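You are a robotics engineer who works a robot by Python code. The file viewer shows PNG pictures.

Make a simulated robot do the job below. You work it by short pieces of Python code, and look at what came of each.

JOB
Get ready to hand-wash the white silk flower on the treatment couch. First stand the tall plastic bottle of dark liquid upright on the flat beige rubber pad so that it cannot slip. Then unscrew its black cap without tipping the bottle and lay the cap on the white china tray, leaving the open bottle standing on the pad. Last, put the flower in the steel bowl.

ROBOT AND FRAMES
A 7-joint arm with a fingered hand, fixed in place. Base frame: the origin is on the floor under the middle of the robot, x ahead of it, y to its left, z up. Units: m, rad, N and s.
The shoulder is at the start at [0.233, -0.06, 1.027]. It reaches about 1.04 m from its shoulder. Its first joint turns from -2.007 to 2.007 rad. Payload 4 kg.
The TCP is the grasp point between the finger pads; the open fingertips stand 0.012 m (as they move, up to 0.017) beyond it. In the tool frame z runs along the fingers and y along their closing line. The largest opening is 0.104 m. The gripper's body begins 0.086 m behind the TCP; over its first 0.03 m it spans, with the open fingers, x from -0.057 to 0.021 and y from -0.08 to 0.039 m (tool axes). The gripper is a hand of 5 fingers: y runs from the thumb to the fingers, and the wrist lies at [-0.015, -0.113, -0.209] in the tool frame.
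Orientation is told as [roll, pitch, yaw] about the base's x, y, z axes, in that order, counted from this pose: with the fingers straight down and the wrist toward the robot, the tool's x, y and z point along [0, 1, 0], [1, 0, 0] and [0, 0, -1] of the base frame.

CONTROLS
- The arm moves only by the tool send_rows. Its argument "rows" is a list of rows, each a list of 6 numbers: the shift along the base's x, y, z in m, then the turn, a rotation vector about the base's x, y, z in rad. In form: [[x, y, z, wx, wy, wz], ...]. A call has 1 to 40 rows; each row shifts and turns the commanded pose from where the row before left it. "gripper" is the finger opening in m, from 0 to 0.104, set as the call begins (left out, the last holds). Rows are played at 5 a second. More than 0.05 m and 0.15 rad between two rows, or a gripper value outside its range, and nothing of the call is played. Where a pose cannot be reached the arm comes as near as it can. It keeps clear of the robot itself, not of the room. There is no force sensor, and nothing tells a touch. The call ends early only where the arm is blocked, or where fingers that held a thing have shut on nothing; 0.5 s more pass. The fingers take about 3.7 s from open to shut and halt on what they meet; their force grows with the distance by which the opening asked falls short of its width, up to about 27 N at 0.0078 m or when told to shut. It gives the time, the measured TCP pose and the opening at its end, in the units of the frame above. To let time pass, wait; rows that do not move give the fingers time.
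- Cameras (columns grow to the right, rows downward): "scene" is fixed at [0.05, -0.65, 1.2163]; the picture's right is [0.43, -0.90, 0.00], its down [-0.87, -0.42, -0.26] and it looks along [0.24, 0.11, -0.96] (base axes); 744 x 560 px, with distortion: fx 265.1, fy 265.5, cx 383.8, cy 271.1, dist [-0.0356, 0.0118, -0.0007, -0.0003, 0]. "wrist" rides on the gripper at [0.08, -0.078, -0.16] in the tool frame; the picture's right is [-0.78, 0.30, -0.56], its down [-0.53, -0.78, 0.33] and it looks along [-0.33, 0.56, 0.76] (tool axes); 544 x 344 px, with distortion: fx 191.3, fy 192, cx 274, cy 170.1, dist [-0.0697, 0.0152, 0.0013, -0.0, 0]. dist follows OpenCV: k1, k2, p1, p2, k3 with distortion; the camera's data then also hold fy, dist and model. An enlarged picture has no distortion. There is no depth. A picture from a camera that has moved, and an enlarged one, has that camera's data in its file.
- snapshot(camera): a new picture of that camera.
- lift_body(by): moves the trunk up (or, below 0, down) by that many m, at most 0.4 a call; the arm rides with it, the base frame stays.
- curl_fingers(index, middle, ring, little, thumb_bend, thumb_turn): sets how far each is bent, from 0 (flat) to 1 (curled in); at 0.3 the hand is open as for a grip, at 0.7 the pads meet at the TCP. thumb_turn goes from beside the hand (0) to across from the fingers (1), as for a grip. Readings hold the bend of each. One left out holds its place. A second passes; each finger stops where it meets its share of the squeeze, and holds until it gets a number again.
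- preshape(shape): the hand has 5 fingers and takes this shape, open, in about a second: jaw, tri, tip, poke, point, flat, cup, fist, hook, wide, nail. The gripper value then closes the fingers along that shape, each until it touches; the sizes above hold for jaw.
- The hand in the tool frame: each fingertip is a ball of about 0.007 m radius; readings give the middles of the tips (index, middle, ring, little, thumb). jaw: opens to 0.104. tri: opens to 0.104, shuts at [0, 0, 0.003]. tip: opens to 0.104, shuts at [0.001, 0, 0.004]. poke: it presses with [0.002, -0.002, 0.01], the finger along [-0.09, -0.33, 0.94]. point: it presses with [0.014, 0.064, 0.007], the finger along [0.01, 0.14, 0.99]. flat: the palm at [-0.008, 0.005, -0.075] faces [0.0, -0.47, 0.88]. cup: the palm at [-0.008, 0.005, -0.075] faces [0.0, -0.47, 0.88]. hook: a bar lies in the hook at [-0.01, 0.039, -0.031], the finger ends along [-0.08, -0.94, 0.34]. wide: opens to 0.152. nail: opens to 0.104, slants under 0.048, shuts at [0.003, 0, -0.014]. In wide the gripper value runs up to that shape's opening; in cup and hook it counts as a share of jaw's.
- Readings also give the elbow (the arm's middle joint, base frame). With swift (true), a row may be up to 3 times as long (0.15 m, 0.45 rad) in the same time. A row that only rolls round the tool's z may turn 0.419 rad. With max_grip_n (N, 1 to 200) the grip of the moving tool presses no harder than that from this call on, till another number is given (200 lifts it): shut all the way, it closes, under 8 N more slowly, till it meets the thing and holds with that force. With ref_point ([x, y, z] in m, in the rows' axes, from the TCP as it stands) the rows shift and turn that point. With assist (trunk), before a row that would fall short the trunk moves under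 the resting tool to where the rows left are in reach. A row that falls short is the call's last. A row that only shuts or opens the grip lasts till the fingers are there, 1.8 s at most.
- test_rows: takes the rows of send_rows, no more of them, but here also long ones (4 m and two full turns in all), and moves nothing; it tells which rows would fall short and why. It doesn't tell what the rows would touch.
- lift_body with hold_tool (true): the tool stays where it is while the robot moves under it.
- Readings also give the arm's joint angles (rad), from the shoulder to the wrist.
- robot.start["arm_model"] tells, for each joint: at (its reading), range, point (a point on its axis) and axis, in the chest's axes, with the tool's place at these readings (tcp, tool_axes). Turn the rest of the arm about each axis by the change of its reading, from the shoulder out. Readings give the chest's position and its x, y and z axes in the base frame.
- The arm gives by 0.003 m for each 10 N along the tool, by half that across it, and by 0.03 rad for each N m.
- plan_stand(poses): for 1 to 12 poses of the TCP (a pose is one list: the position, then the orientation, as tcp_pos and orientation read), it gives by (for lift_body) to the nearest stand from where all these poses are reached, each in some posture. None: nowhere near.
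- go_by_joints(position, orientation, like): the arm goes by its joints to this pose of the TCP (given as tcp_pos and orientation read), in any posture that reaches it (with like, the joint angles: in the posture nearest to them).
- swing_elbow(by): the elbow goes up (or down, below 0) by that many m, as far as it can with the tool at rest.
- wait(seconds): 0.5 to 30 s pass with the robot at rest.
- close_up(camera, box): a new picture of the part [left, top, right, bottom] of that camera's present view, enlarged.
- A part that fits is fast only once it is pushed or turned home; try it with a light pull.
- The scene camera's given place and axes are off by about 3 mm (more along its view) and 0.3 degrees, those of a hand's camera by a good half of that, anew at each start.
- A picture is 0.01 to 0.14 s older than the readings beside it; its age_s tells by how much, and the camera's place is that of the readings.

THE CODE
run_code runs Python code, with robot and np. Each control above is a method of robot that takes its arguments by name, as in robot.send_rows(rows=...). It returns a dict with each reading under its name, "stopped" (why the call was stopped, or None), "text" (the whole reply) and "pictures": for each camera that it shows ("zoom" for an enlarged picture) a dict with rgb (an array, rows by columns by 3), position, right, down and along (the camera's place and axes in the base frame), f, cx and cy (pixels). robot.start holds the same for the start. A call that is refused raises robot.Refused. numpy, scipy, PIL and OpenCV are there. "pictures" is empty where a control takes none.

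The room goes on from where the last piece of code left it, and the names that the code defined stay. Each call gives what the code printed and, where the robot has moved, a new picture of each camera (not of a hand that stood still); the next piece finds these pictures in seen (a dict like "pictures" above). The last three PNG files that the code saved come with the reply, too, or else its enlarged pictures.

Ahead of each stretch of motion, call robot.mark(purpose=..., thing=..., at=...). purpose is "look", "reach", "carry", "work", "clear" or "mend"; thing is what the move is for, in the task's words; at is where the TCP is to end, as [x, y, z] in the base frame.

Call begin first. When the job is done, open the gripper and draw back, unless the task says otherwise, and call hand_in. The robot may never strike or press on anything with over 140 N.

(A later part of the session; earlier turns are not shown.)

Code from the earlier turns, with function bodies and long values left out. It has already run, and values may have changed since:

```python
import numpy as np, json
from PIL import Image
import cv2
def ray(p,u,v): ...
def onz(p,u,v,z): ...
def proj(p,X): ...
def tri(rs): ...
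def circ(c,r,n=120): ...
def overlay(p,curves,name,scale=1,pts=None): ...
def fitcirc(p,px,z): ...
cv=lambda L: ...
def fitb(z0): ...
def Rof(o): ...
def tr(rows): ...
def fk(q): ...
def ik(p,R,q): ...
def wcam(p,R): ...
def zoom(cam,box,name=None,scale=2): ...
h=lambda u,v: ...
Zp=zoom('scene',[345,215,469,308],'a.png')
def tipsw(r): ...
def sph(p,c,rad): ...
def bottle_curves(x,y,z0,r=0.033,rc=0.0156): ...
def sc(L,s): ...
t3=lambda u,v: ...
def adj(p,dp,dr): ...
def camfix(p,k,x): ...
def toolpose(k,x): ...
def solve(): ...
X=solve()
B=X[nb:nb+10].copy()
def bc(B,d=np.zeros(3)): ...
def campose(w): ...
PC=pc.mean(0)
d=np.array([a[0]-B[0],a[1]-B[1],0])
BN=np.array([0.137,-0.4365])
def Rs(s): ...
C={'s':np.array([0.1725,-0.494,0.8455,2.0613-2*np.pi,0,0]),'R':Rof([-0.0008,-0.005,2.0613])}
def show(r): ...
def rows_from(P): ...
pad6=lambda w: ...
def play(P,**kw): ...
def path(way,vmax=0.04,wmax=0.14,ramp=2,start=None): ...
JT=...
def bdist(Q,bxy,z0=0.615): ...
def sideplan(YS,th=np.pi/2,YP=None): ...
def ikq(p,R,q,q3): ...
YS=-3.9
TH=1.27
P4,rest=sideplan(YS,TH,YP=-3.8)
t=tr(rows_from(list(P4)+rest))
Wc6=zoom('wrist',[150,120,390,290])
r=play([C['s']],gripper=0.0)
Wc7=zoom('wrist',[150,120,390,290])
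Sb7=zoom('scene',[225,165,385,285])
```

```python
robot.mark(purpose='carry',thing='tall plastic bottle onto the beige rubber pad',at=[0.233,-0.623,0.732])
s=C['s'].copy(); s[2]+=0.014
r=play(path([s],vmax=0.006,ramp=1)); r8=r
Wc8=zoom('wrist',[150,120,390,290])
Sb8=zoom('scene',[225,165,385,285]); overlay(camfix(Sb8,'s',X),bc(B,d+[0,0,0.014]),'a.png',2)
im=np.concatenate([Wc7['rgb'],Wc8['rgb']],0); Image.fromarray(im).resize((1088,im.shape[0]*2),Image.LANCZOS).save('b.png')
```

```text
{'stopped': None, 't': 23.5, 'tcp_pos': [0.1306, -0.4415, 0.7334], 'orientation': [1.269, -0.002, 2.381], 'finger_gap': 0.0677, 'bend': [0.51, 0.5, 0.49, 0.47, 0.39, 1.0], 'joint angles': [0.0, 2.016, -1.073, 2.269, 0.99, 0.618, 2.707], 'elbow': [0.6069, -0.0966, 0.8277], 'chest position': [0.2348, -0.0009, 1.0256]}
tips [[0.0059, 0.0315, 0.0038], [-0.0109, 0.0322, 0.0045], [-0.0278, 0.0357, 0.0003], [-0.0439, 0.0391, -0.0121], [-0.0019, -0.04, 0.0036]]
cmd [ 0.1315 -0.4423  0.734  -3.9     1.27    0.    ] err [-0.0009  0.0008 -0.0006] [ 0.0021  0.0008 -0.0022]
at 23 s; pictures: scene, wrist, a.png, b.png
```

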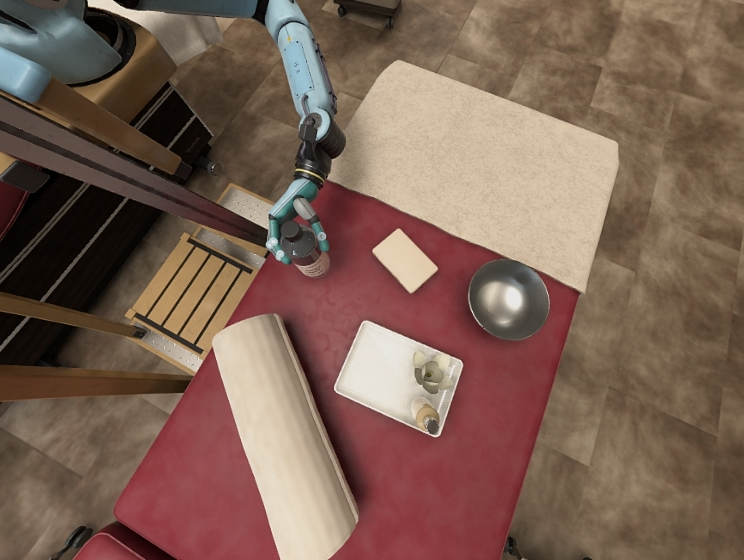

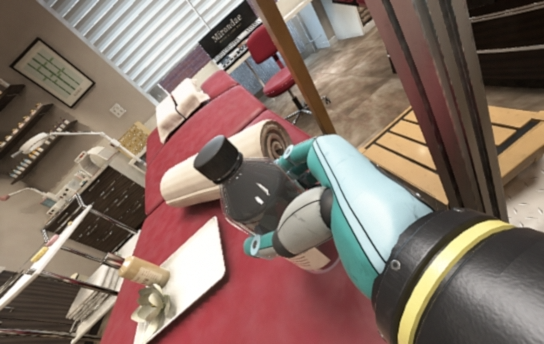

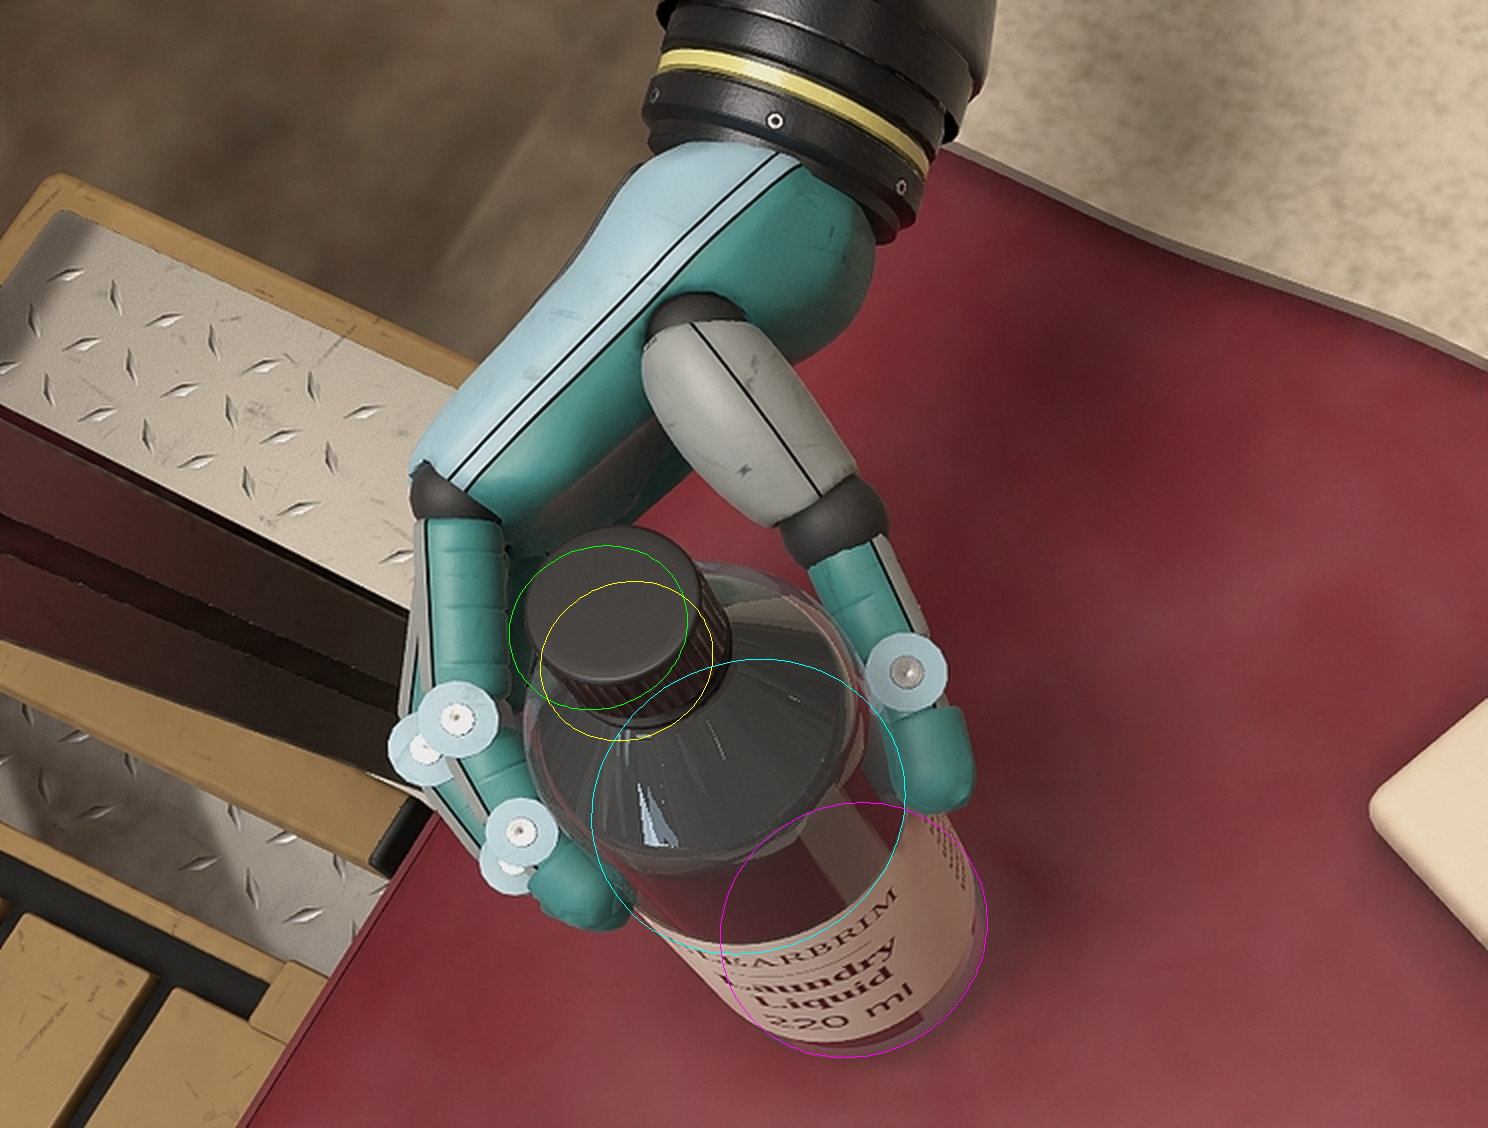

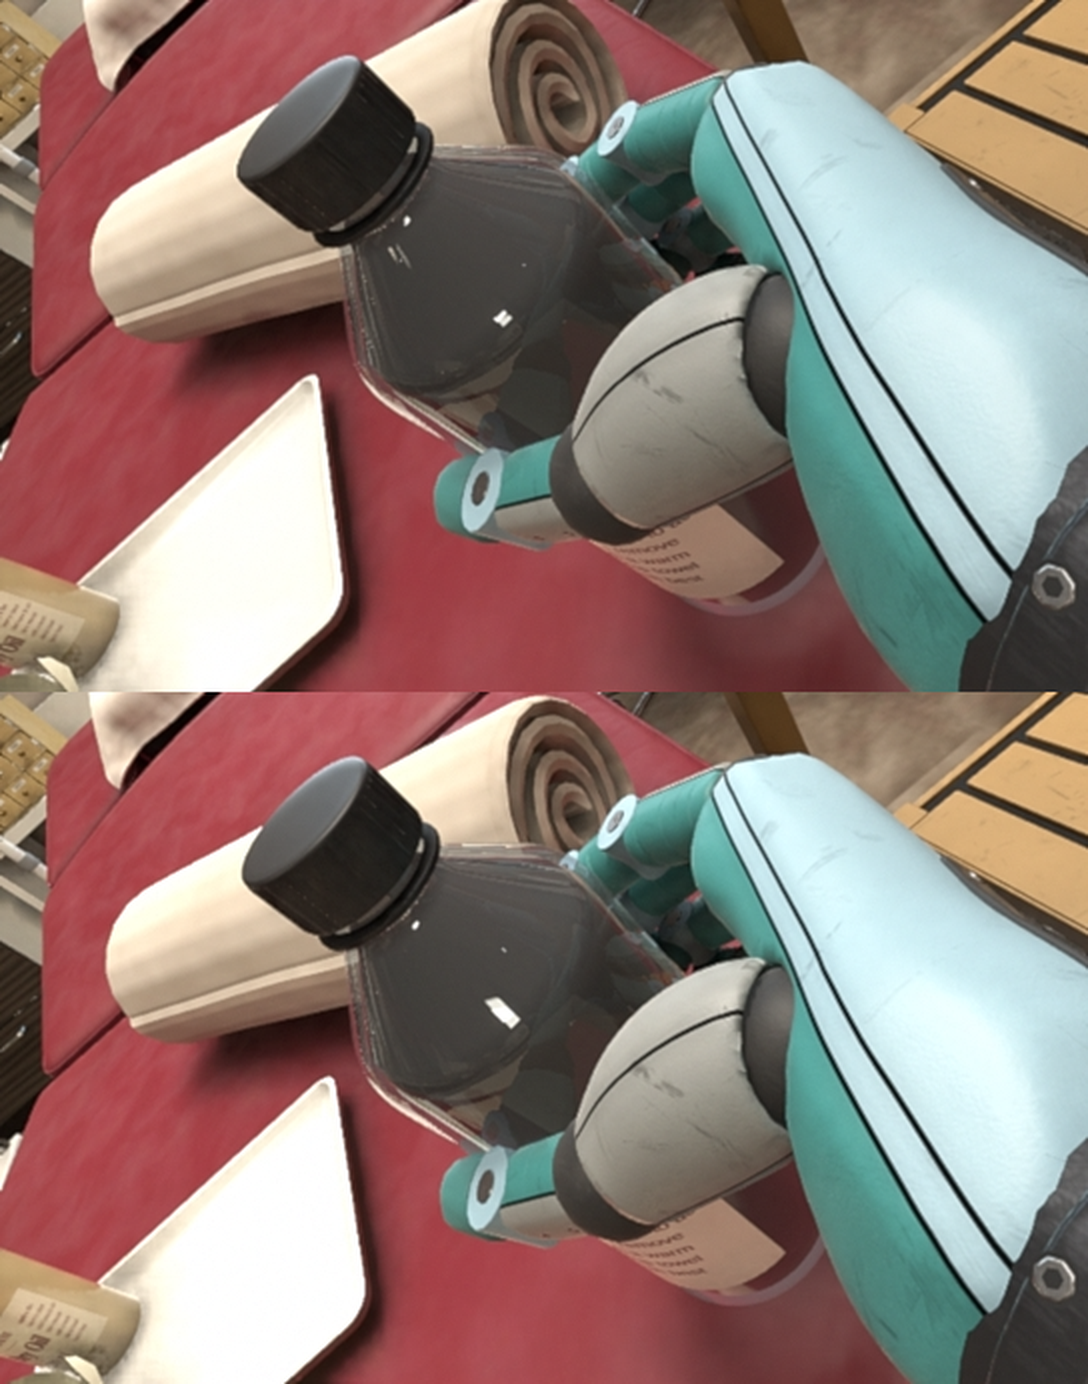

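```python
Wc9=zoom('wrist',[150,120,390,290])
def shift(a,b,box):
    g=lambda z:cv2.cvtColor(z['rgb'],cv2.COLOR_RGB2GRAY)
    x0,y0,x1,y1=box; m=cv2.matchTemplate(cv2.resize(g(b),None,fx=4,fy=4),cv2.resize(g(a)[y0:y1,x0:x1],None,fx=4,fy=4),cv2.TM_CCOEFF_NORMED); _,v,_,l=cv2.minMaxLoc(m); return l[0]/4-x0,l[1]/4-y0,v
print(shift(Wc8,Wc9,(120,30,225,130)),shift(Wc8,Wc9,(335,265,400,305)),shift(Wc7,Wc8,(120,30,225,130)))
```

```text
(0.0, 0.0, 0.9998326897621155) (0.0, 0.0, 0.9994739890098572) (3.5, 5.75, 0.9623575806617737)
at 23 s; pictures: 138_zoom.png
```

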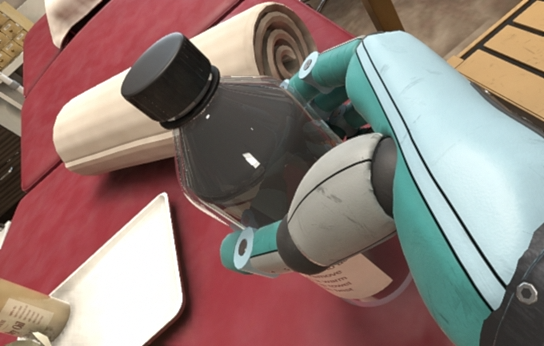

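```python
YP=-3.8; a2=Rs([0,0,0,YP,np.pi/2,0])[:,2]; G2=np.r_[PC[:2],0.732]+0.008*a2+[0.0005,0,0]
s=C['s']
P5=path([[s[0]+0.012,s[1]-0.022,0.749,-3.89,1.265],[G2[0]-0.012,G2[1]+0.022,0.752,YP-0.01,1.255],[G2[0],G2[1],0.743,YP,1.253]],vmax=0.022,ramp=3)
t=tr(rows_from(P5)+[[0,0,-0.016,0,0,0]]); print(len(P5),t)
if t.startswith('every'):
    r=play(P5); r9=r
    Wc9=zoom('wrist',[150,120,390,290]); print(shift(Wc8,Wc9,(120,30,225,130)),shift(Wc8,Wc9,(335,265,400,305)))
    Wp9=zoom('wrist',[220,220,410,340],'b.png',3)
    Sb9=zoom('scene',[325,180,485,300]); dP=np.r_[PC[:2]-B[:2],0]; overlay(camfix(Sb9,'s',X),bc(B,dP+[0,0,0.021]),'a.png',2)
```

```text
13 every row is in reach
fingertips at the last pose, as now bent (base frame): [[0.205, -0.608, 0.731], [0.207, -0.603, 0.715], [0.211, -0.595, 0.7], [0.218, -0.579, 0.69], [0.263, -0.65, 0.725]]
{'stopped': None, 't': 26.4, 'tcp_pos': [0.233, -0.6229, 0.742], 'orientation': [1.251, -0.001, 2.483], 'finger_gap': 0.0677, 'bend': [0.51, 0.5, 0.49, 0.47, 0.39, 1.0], 'joint angles': [0.234, 2.0, -1.382, 1.782, 0.731, 0.829, 2.82], 'elbow': [0.5943, -0.187, 0.8413], 'chest position': [0.2348, -0.0012, 1.0258]}
tips [[0.0051, 0.0316, 0.0042], [-0.0109, 0.0322, 0.0045], [-0.0282, 0.0352, 0.0012], [-0.0439, 0.0391, -0.0121], [-0.0009, -0.0414, 0.0053]]
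cmd [ 0.234  -0.6232  0.743  -3.8     1.253   0.    ] err [-0.001   0.0003 -0.001 ] [ 0.0022 -0.0004 -0.0002]
(1.5, -3.5, 0.6593517065048218) (-7.75, -72.25, 0.7644485235214233)
at 26 s; pictures: scene, wrist, b.png, a.png
```

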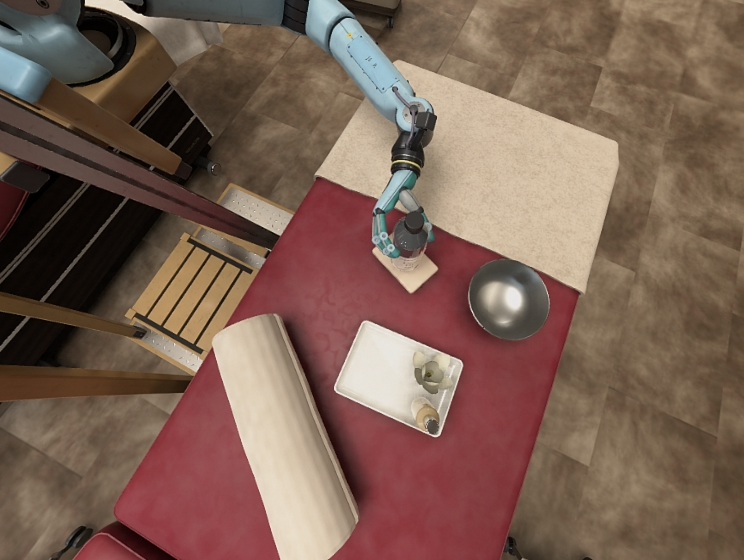

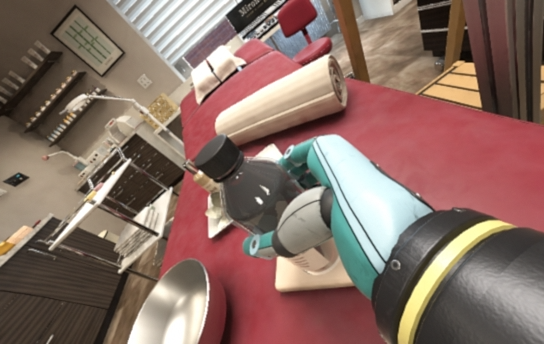

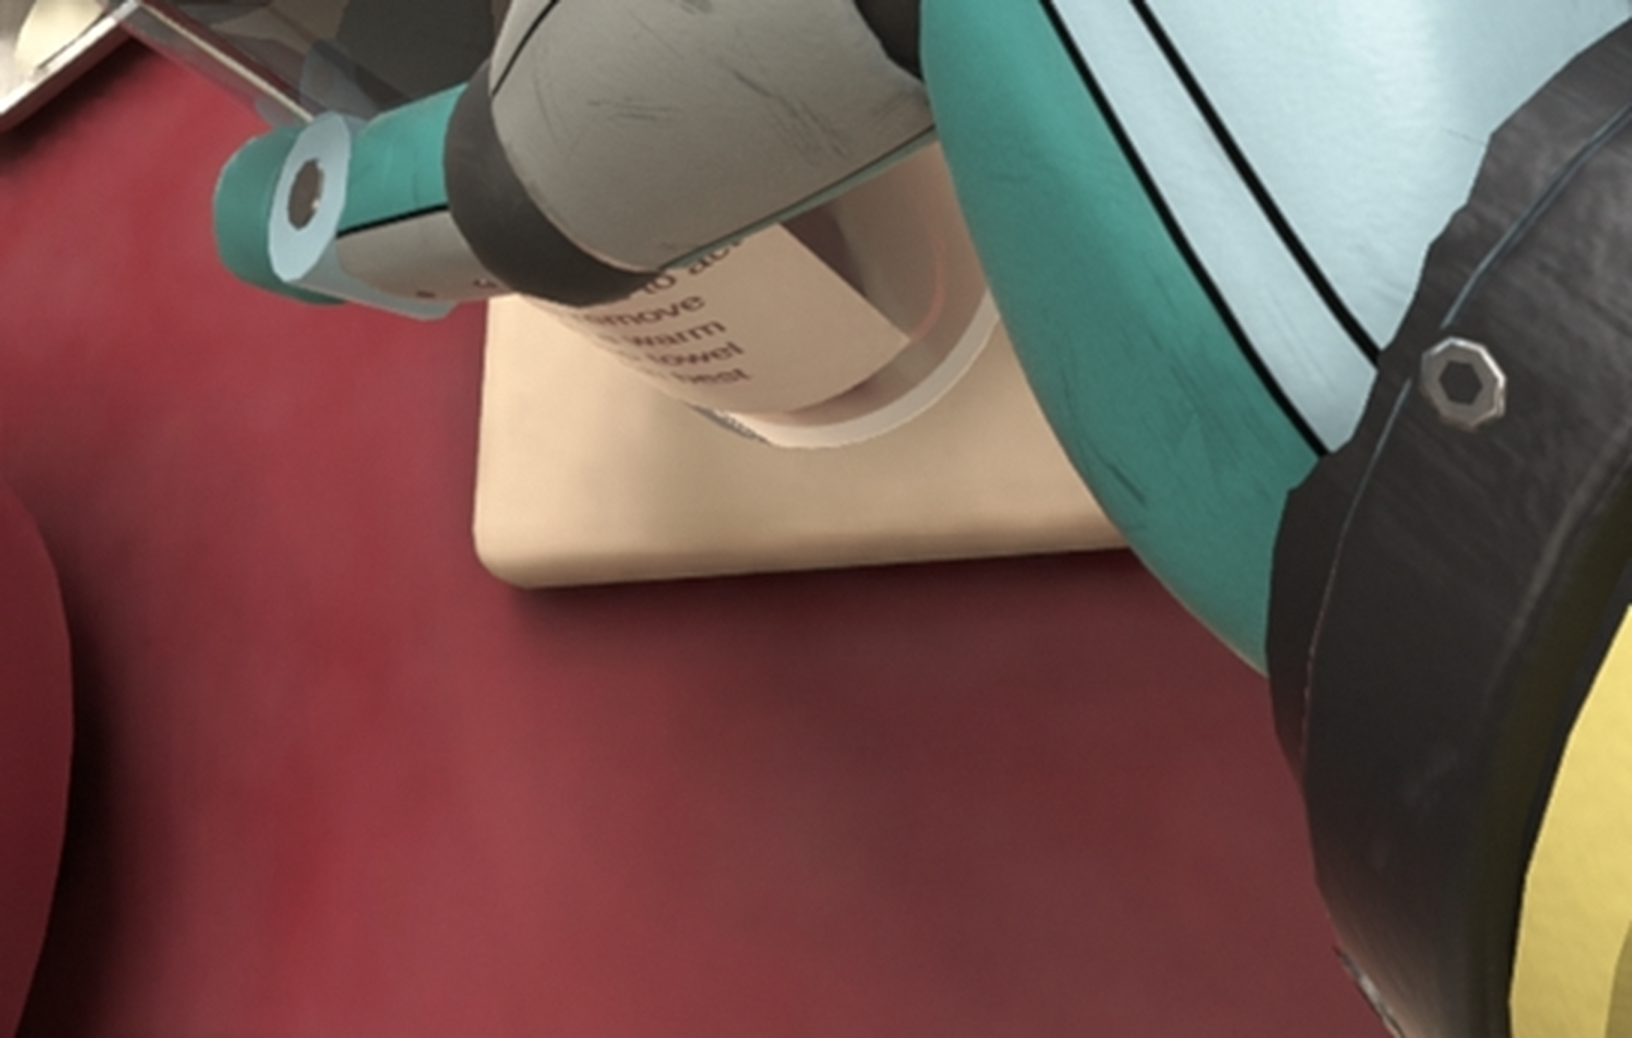

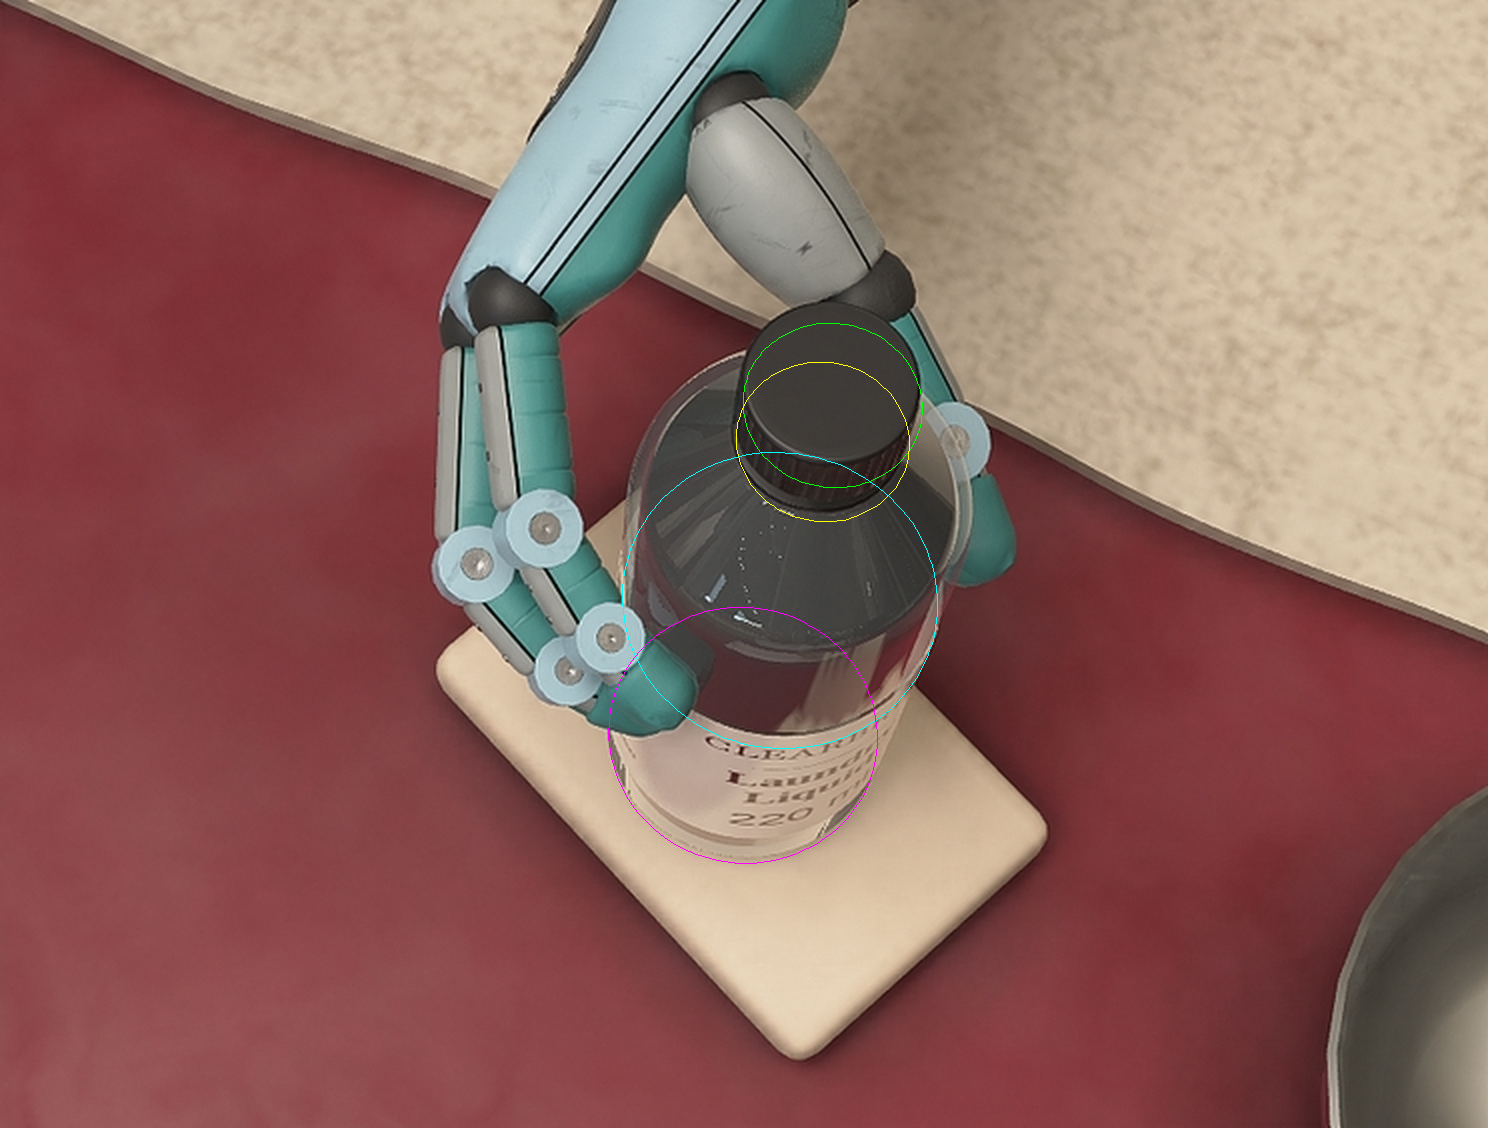

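```python
Wbowl9=zoom('wrist',[100,245,255,343])
c=camfix(Wp9,0,X); cs_=camfix(Zp,'s',X)
for zs in [0.622,0.626]:
    e0=onz(cs_,*h(700,210),zs);e1=onz(cs_,*h(1085,607),zs); n=np.cross(e1-e0,[0,0,1]);n/=np.linalg.norm(n)
    for px in [(800,570),(800,545),(800,535),(600,584),(600,550)]:
        o,dd=ray(c,*t3(*px)); print(zs,px,o+dd*((e0-o)@n)/(dd@n))
    e0=onz(cs_,*h(1095,683),zs);e1=onz(cs_,*h(830,927),zs); n=np.cross(e1-e0,[0,0,1]);n/=np.linalg.norm(n)
    for px in [(487,320),(476,500)]:
        o,dd=ray(c,*t3(*px)); print('  short',zs,px,o+dd*((e0-o)@n)/(dd@n))
Image.fromarray(Wbowl9['rgb']).resize((1088,692),Image.LANCZOS).save('a.png')
```

```text
0.622 (800, 570) [ 0.2757 -0.648   0.6216]
0.622 (800, 545) [ 0.278  -0.6425  0.6344]
0.622 (800, 535) [ 0.2789 -0.6404  0.6392]
0.622 (600, 584) [ 0.2618 -0.6811  0.6201]
0.622 (600, 550) [ 0.266  -0.6712  0.6385]
  short 0.622 (487, 320) [ 0.2166 -0.6837  0.6292]
  short 0.622 (476, 500) [ 0.244  -0.6947  0.6292]
0.626 (800, 570) [ 0.2734 -0.6499  0.6159]
0.626 (800, 545) [ 0.2758 -0.6442  0.629 ]
0.626 (800, 535) [ 0.2767 -0.642   0.6339]
0.626 (600, 584) [ 0.2591 -0.6838  0.6142]
0.626 (600, 550) [ 0.2634 -0.6736  0.6331]
  short 0.626 (487, 320) [ 0.2164 -0.6838  0.6289]
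  short 0.626 (476, 500) [ 0.2438 -0.6949  0.6288]
at 26 s; pictures: a.png
```

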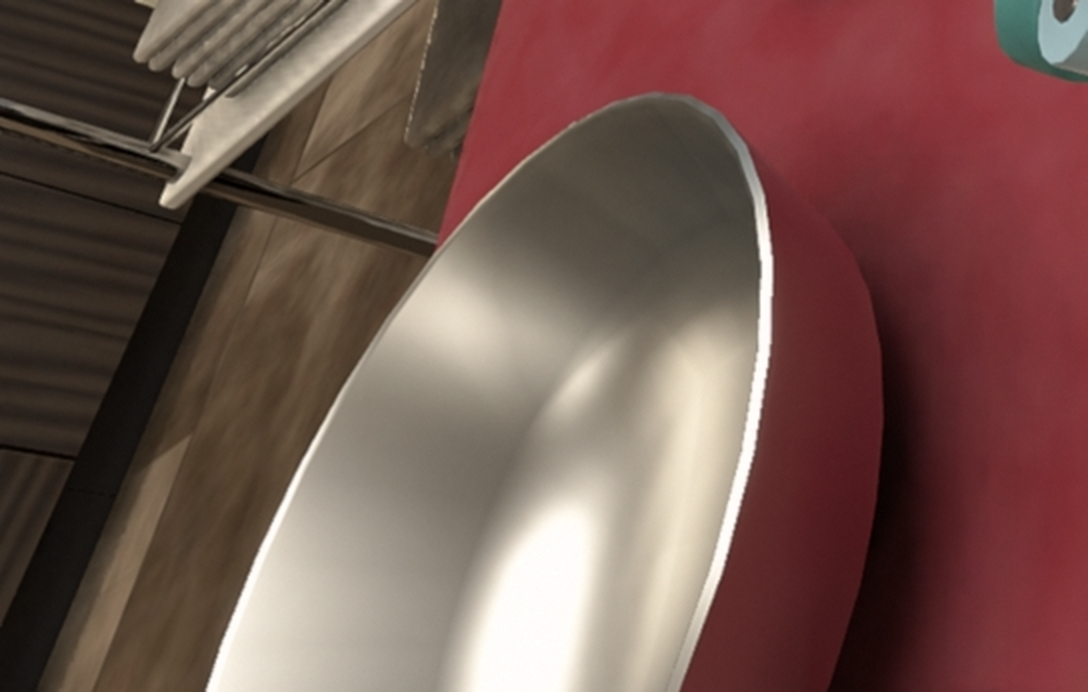

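```python
s=C['s'].copy(); s[2]=0.732; s[4]=1.237; s[:2]+=0.001*a2[:2]
r=play(path([s],vmax=0.005,ramp=1)); r10=r
Wc10=zoom('wrist',[150,120,390,290]); print(shift(Wc9,Wc10,(120,30,225,130)),shift(Wc9,Wc10,(335,265,400,305)))
Sb10=zoom('scene',[325,180,485,300]); overlay(camfix(Sb10,'s',X),bc(B,dP+[0,0,0.012]),'a.png',2)
```

```text
{'stopped': None, 't': 27.6, 'tcp_pos': [0.2329, -0.6241, 0.7361], 'orientation': [1.242, -0.007, 2.486], 'finger_gap': 0.0667, 'bend': [0.51, 0.5, 0.49, 0.47, 0.39, 0.98], 'joint angles': [0.243, 1.986, -1.358, 1.773, 0.702, 0.813, 2.843], 'elbow': [0.5976, -0.1906, 0.8471], 'chest position': [0.2351, 0.0008, 1.0273]}
tips [[0.0058, 0.0312, 0.0039], [-0.0096, 0.0329, 0.0038], [-0.0268, 0.0335, 0.0006], [-0.0439, 0.0391, -0.0121], [0.0012, -0.0407, 0.005]]
cmd [ 0.2334 -0.624   0.732  -3.8     1.237   0.    ] err [-0.0005 -0.0001  0.0041] [0.0003 0.0086 0.0028]
(-5.75, -4.5, 0.955064594745636) (-2.25, 0.0, 0.9667202234268188)
at 28 s; pictures: scene, wrist, a.png
```

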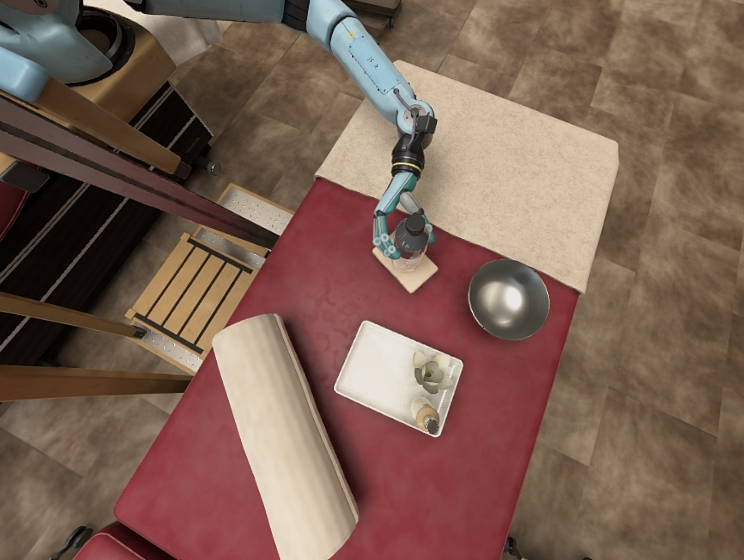

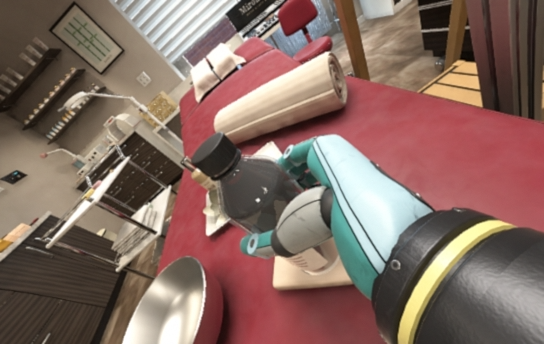

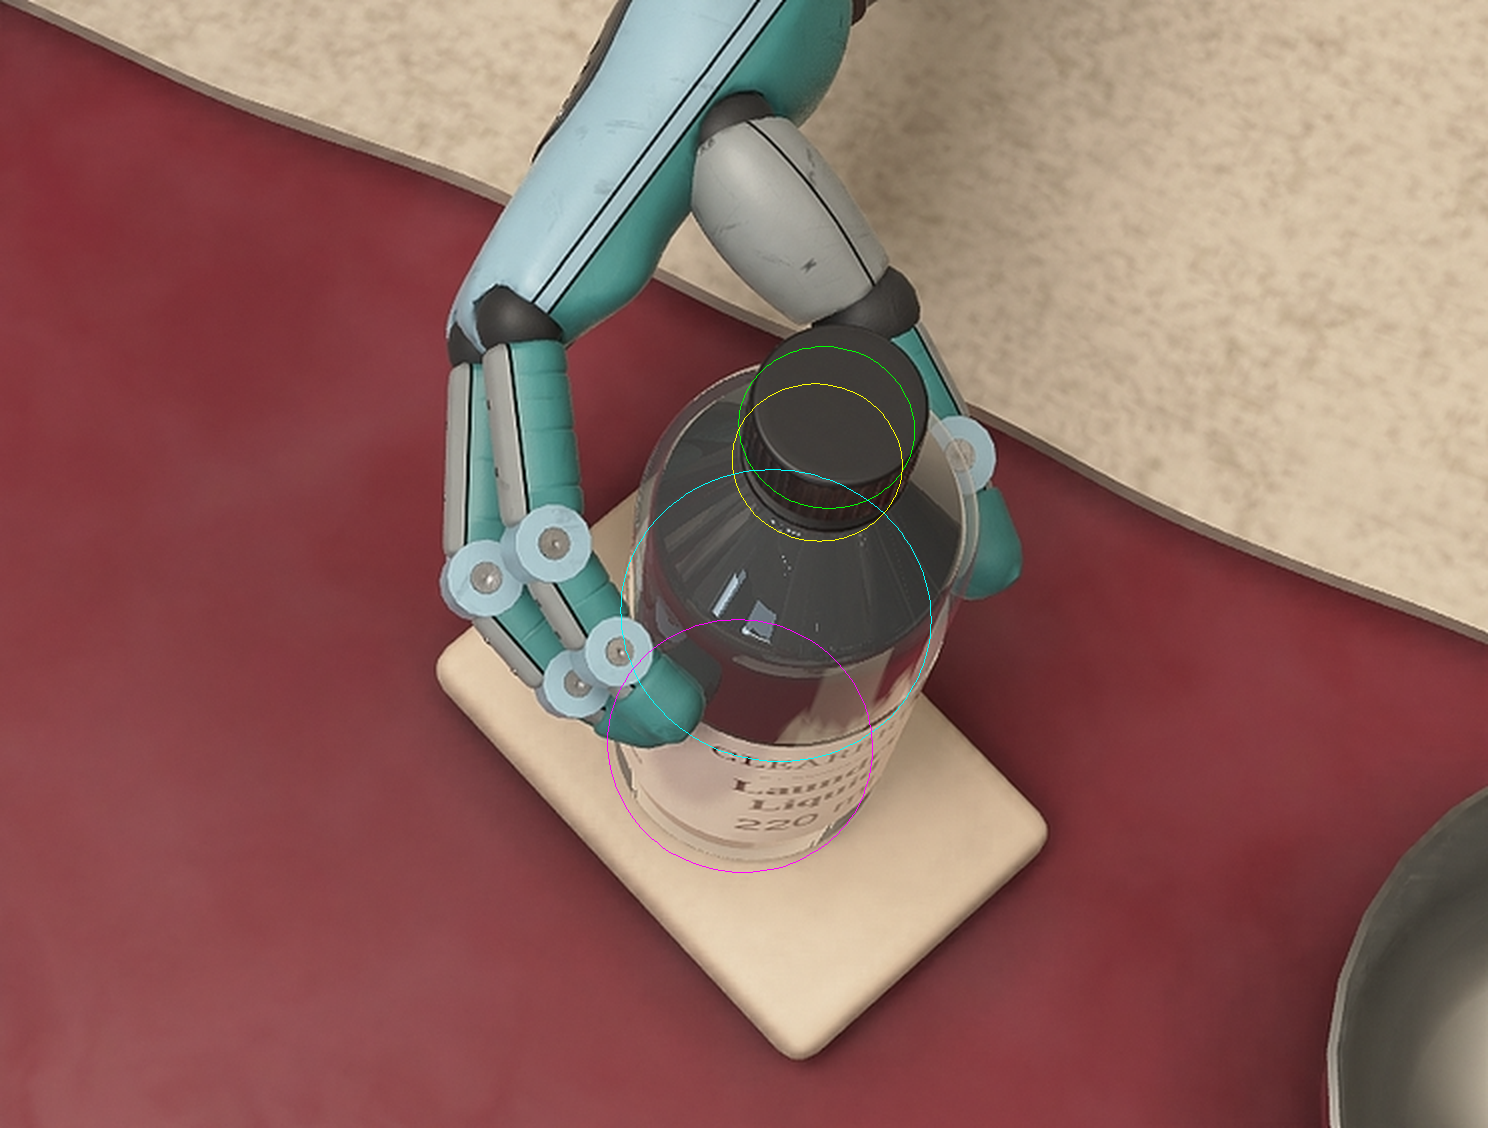

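```python
robot.mark(purpose='clear',thing='tall plastic bottle on the pad',at=[0.233,-0.624,0.735])
s=C['s'].copy(); s[2]=0.735
r=play([s]*4,gripper=0.104); r11=r
Wc11=zoom('wrist',[160,120,300,209]); Sb11=zoom('scene',[345,200,469,293])
overlay(camfix(Wc11,0,X),bc(B,dP+[0.001,-0.001,0.017]),'b.png',3)
overlay(camfix(Sb11,'s',X),bc(B,dP+[0.001,-0.001,0.017]),'a.png',2); print(campose(Wc11))
```

```text
{'stopped': None, 't': 28.9, 'tcp_pos': [0.2314, -0.6234, 0.7356], 'orientation': [1.238, 0.001, 2.483], 'finger_gap': 0.0941, 'bend': [0.31, 0.31, 0.31, 0.35, 0.36, 0.98], 'joint angles': [0.239, 1.998, -1.372, 1.775, 0.737, 0.824, 2.817], 'elbow': [0.5959, -0.1882, 0.8434], 'chest position': [0.234, -0.0007, 1.0247]}
tips [[0.0056, 0.058, 0.0028], [-0.0111, 0.0582, 0.0033], [-0.0271, 0.0583, 0.0012], [-0.0423, 0.0525, -0.0171], [0.0001, -0.0598, 0.0009]]
cmd [ 0.2334 -0.624   0.735  -3.8     1.237   0.    ] err [-0.002   0.0006  0.0006] [-0.0014 -0.0002 -0.0002]
(array([ 0.2325, -0.623 ,  0.7351]), array([1.2375, 0.0024, 2.4871]))
at 29 s; pictures: scene, wrist, b.png, a.png
```

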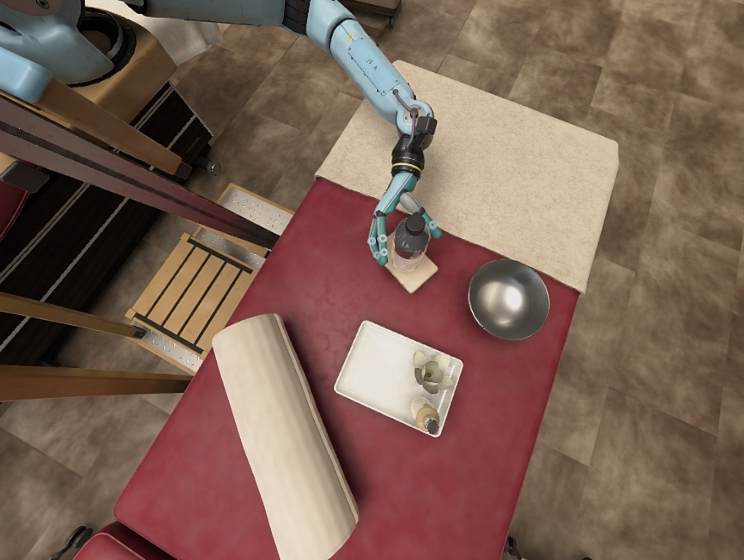

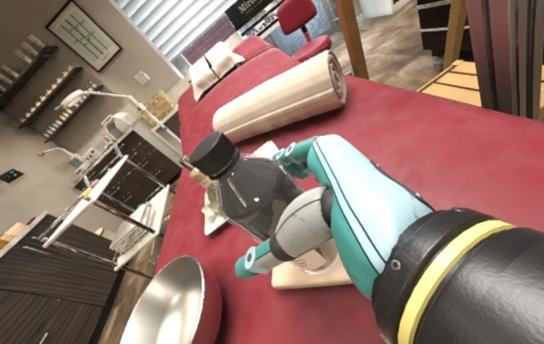

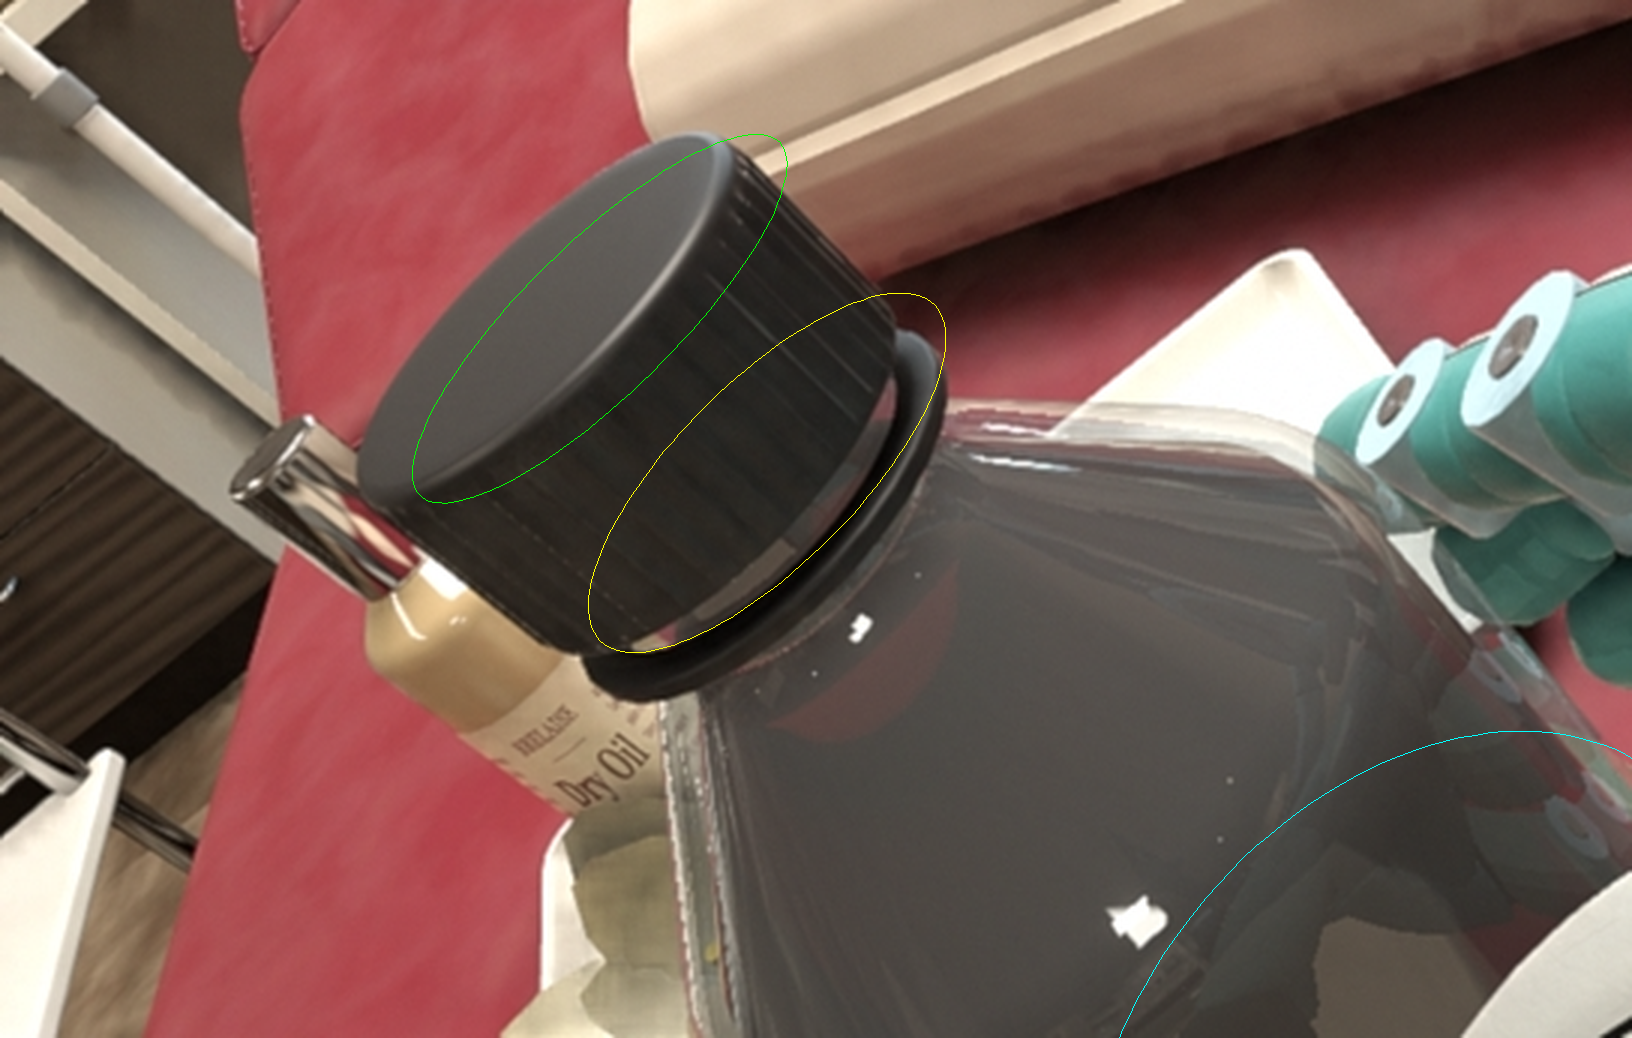

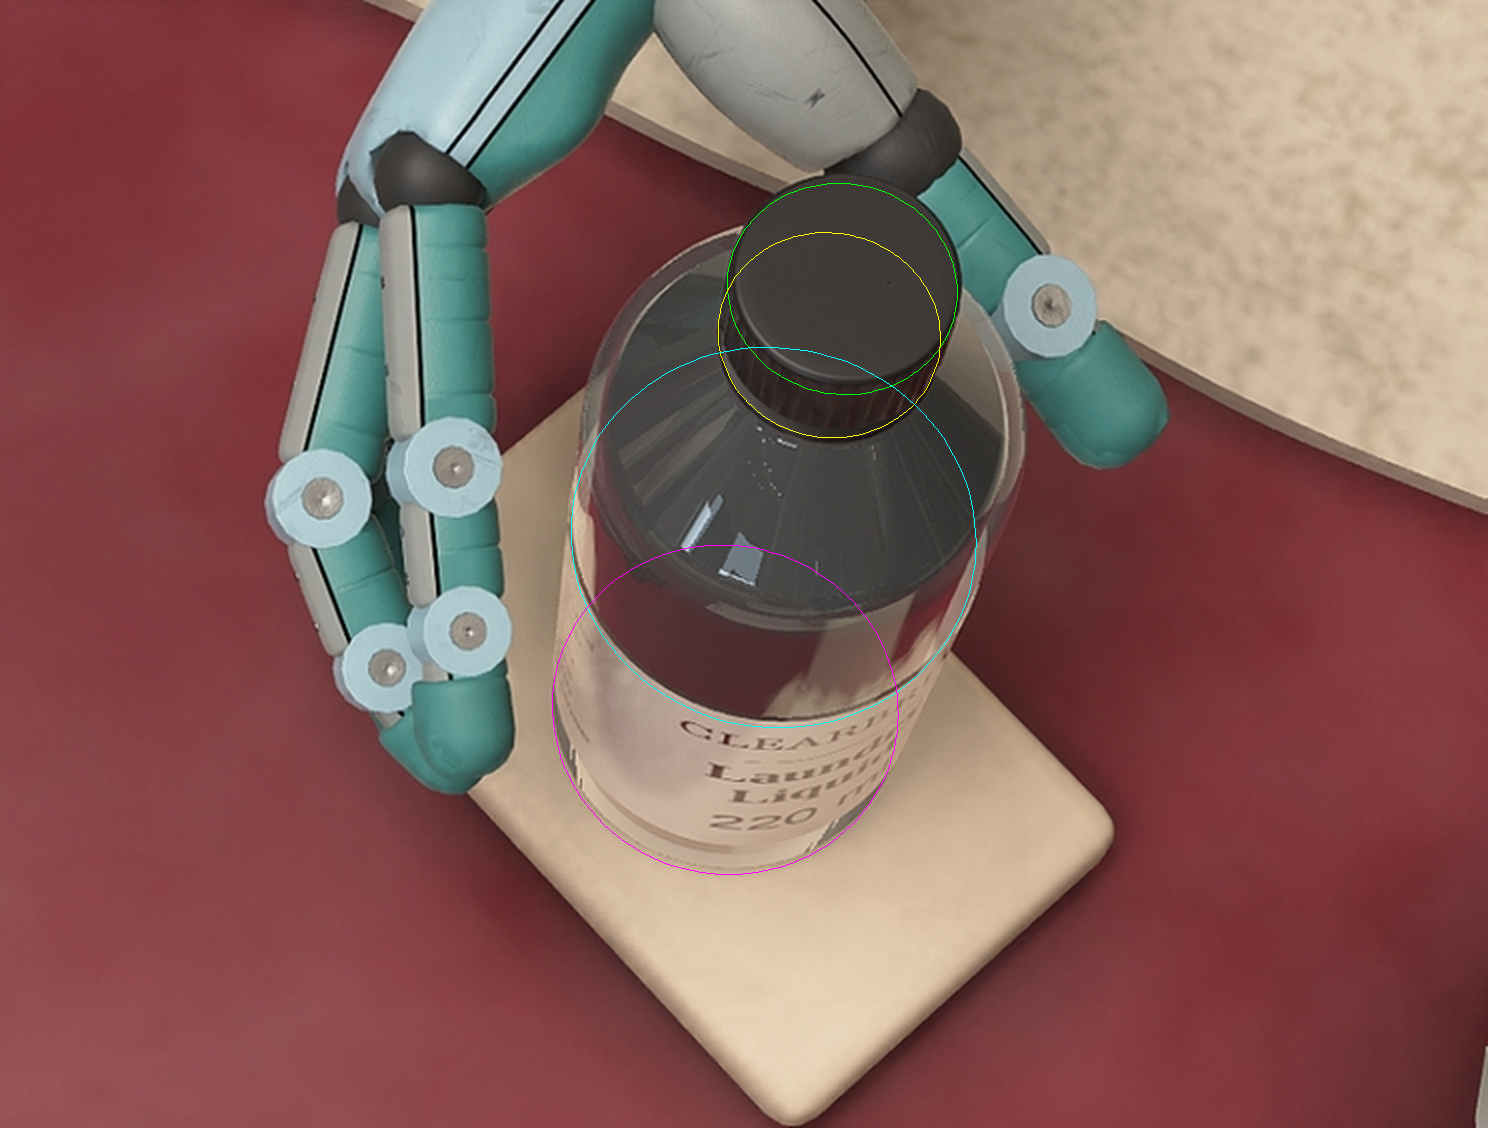

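```python
BP=np.array([0.240,-0.619])
P6=path([[*(BP-0.010*a2[:2]),0.795,-4.25,0.72],[*BP,0.833,-4.85,0]],vmax=0.025,wmax=0.14)
cl=[float((bdist(s[:3]+JT@Rs(s).T,BP,0.633).min()-0.008).round(3)) for s in P6]; print(cl)
t=tr(rows_from(P6)+[[0,0,-0.017,0,0,0]]+[[0,0,0,0,0,0.4]]*19); print(len(P6),t)
if t.startswith('every') and min(cl)>0.012:
    robot.mark(purpose='reach',thing='black cap of the bottle',at=[0.240,-0.619,0.817])
    r=play(P6)
    r=robot.preshape(shape='tri'); show(r); r12=r
    Wc12=zoom('wrist',[165,140,385,280]); Sb12=zoom('scene',[340,170,500,290])
    dP=np.r_[BP-B[:2],0.0185]
    c=camfix(Wc12,0,X);overlay(c,bc(B,dP)+[sph(c,t,0.007) for t in tipsw(r12)[[0,1,4]]],'b.png',3)
    c=camfix(Sb12,'s',X);overlay(c,bc(B,dP)+[sph(c,t,0.007) for t in tipsw(r12)[[0,1,4]]],'a.png',2); print(campose(Wc12))
```

```text
[0.017, 0.017, 0.017, 0.017, 0.019, 0.022, 0.025, 0.028, 0.03, 0.031, 0.031, 0.033, 0.035, 0.036]
14 every row is in reach
fingertips at the last pose, as now bent (base frame): [[0.183, -0.601, 0.813], [0.189, -0.586, 0.812], [0.195, -0.571, 0.815], [0.204, -0.557, 0.835], [0.294, -0.641, 0.814]]
{'stopped': None, 't': 32.3, 'tcp_pos': [0.2386, -0.6178, 0.8339], 'orientation': [0.005, -0.002, 1.437], 'finger_gap': 0.1015, 'bend': [0.3, 0.3, 0.3, 0.31, 0.3, 0.97], 'joint angles': [0.97, 1.288, -1.213, 1.363, 0.883, 1.859, 2.615], 'elbow': [0.434, -0.4195, 1.1292], 'chest position': [0.2328, -0.0007, 1.0256]}
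tips [[0.0055, 0.0592, 0.0027], [-0.0109, 0.0592, 0.0036], [-0.0267, 0.0586, 0.0012], [-0.0431, 0.0571, -0.0185], [0.001, -0.0587, 0.0019]]
cmd [ 0.24  -0.619  0.833 -4.85  -0.     0.   ] err [-0.0014  0.0012  0.0009] [0.0027 0.0047 0.0038]
{'stopped': None, 't': 33.2, 'tcp_pos': [0.2386, -0.618, 0.834], 'orientation': [0.003, -0.002, 1.435], 'finger_gap': 0.1015, 'bend': [0.31, 0.3, 0.93, 0.92, 0.3, 0.97], 'joint angles': [0.972, 1.288, -1.213, 1.361, 0.883, 1.859, 2.615], 'elbow': [0.4358, -0.4189, 1.1323], 'chest position': [0.2329, -0.0008, 1.0255]}
tips [[0.0094, 0.0574, 0.0032], [-0.0093, 0.0587, 0.0041], [-0.0245, -0.0077, -0.0521], [-0.0375, -0.0097, -0.0552], [0.001, -0.0587, 0.0019]]
cmd [ 0.24  -0.619  0.833 -4.85  -0.     0.   ] err [-0.0014  0.001   0.001 ] [0.0024 0.0027 0.0018]
(array([ 0.2391, -0.6168,  0.8333]), array([ 0.0035, -0.0024,  1.4348]))
at 33 s; pictures: scene, wrist, b.png, a.png
```

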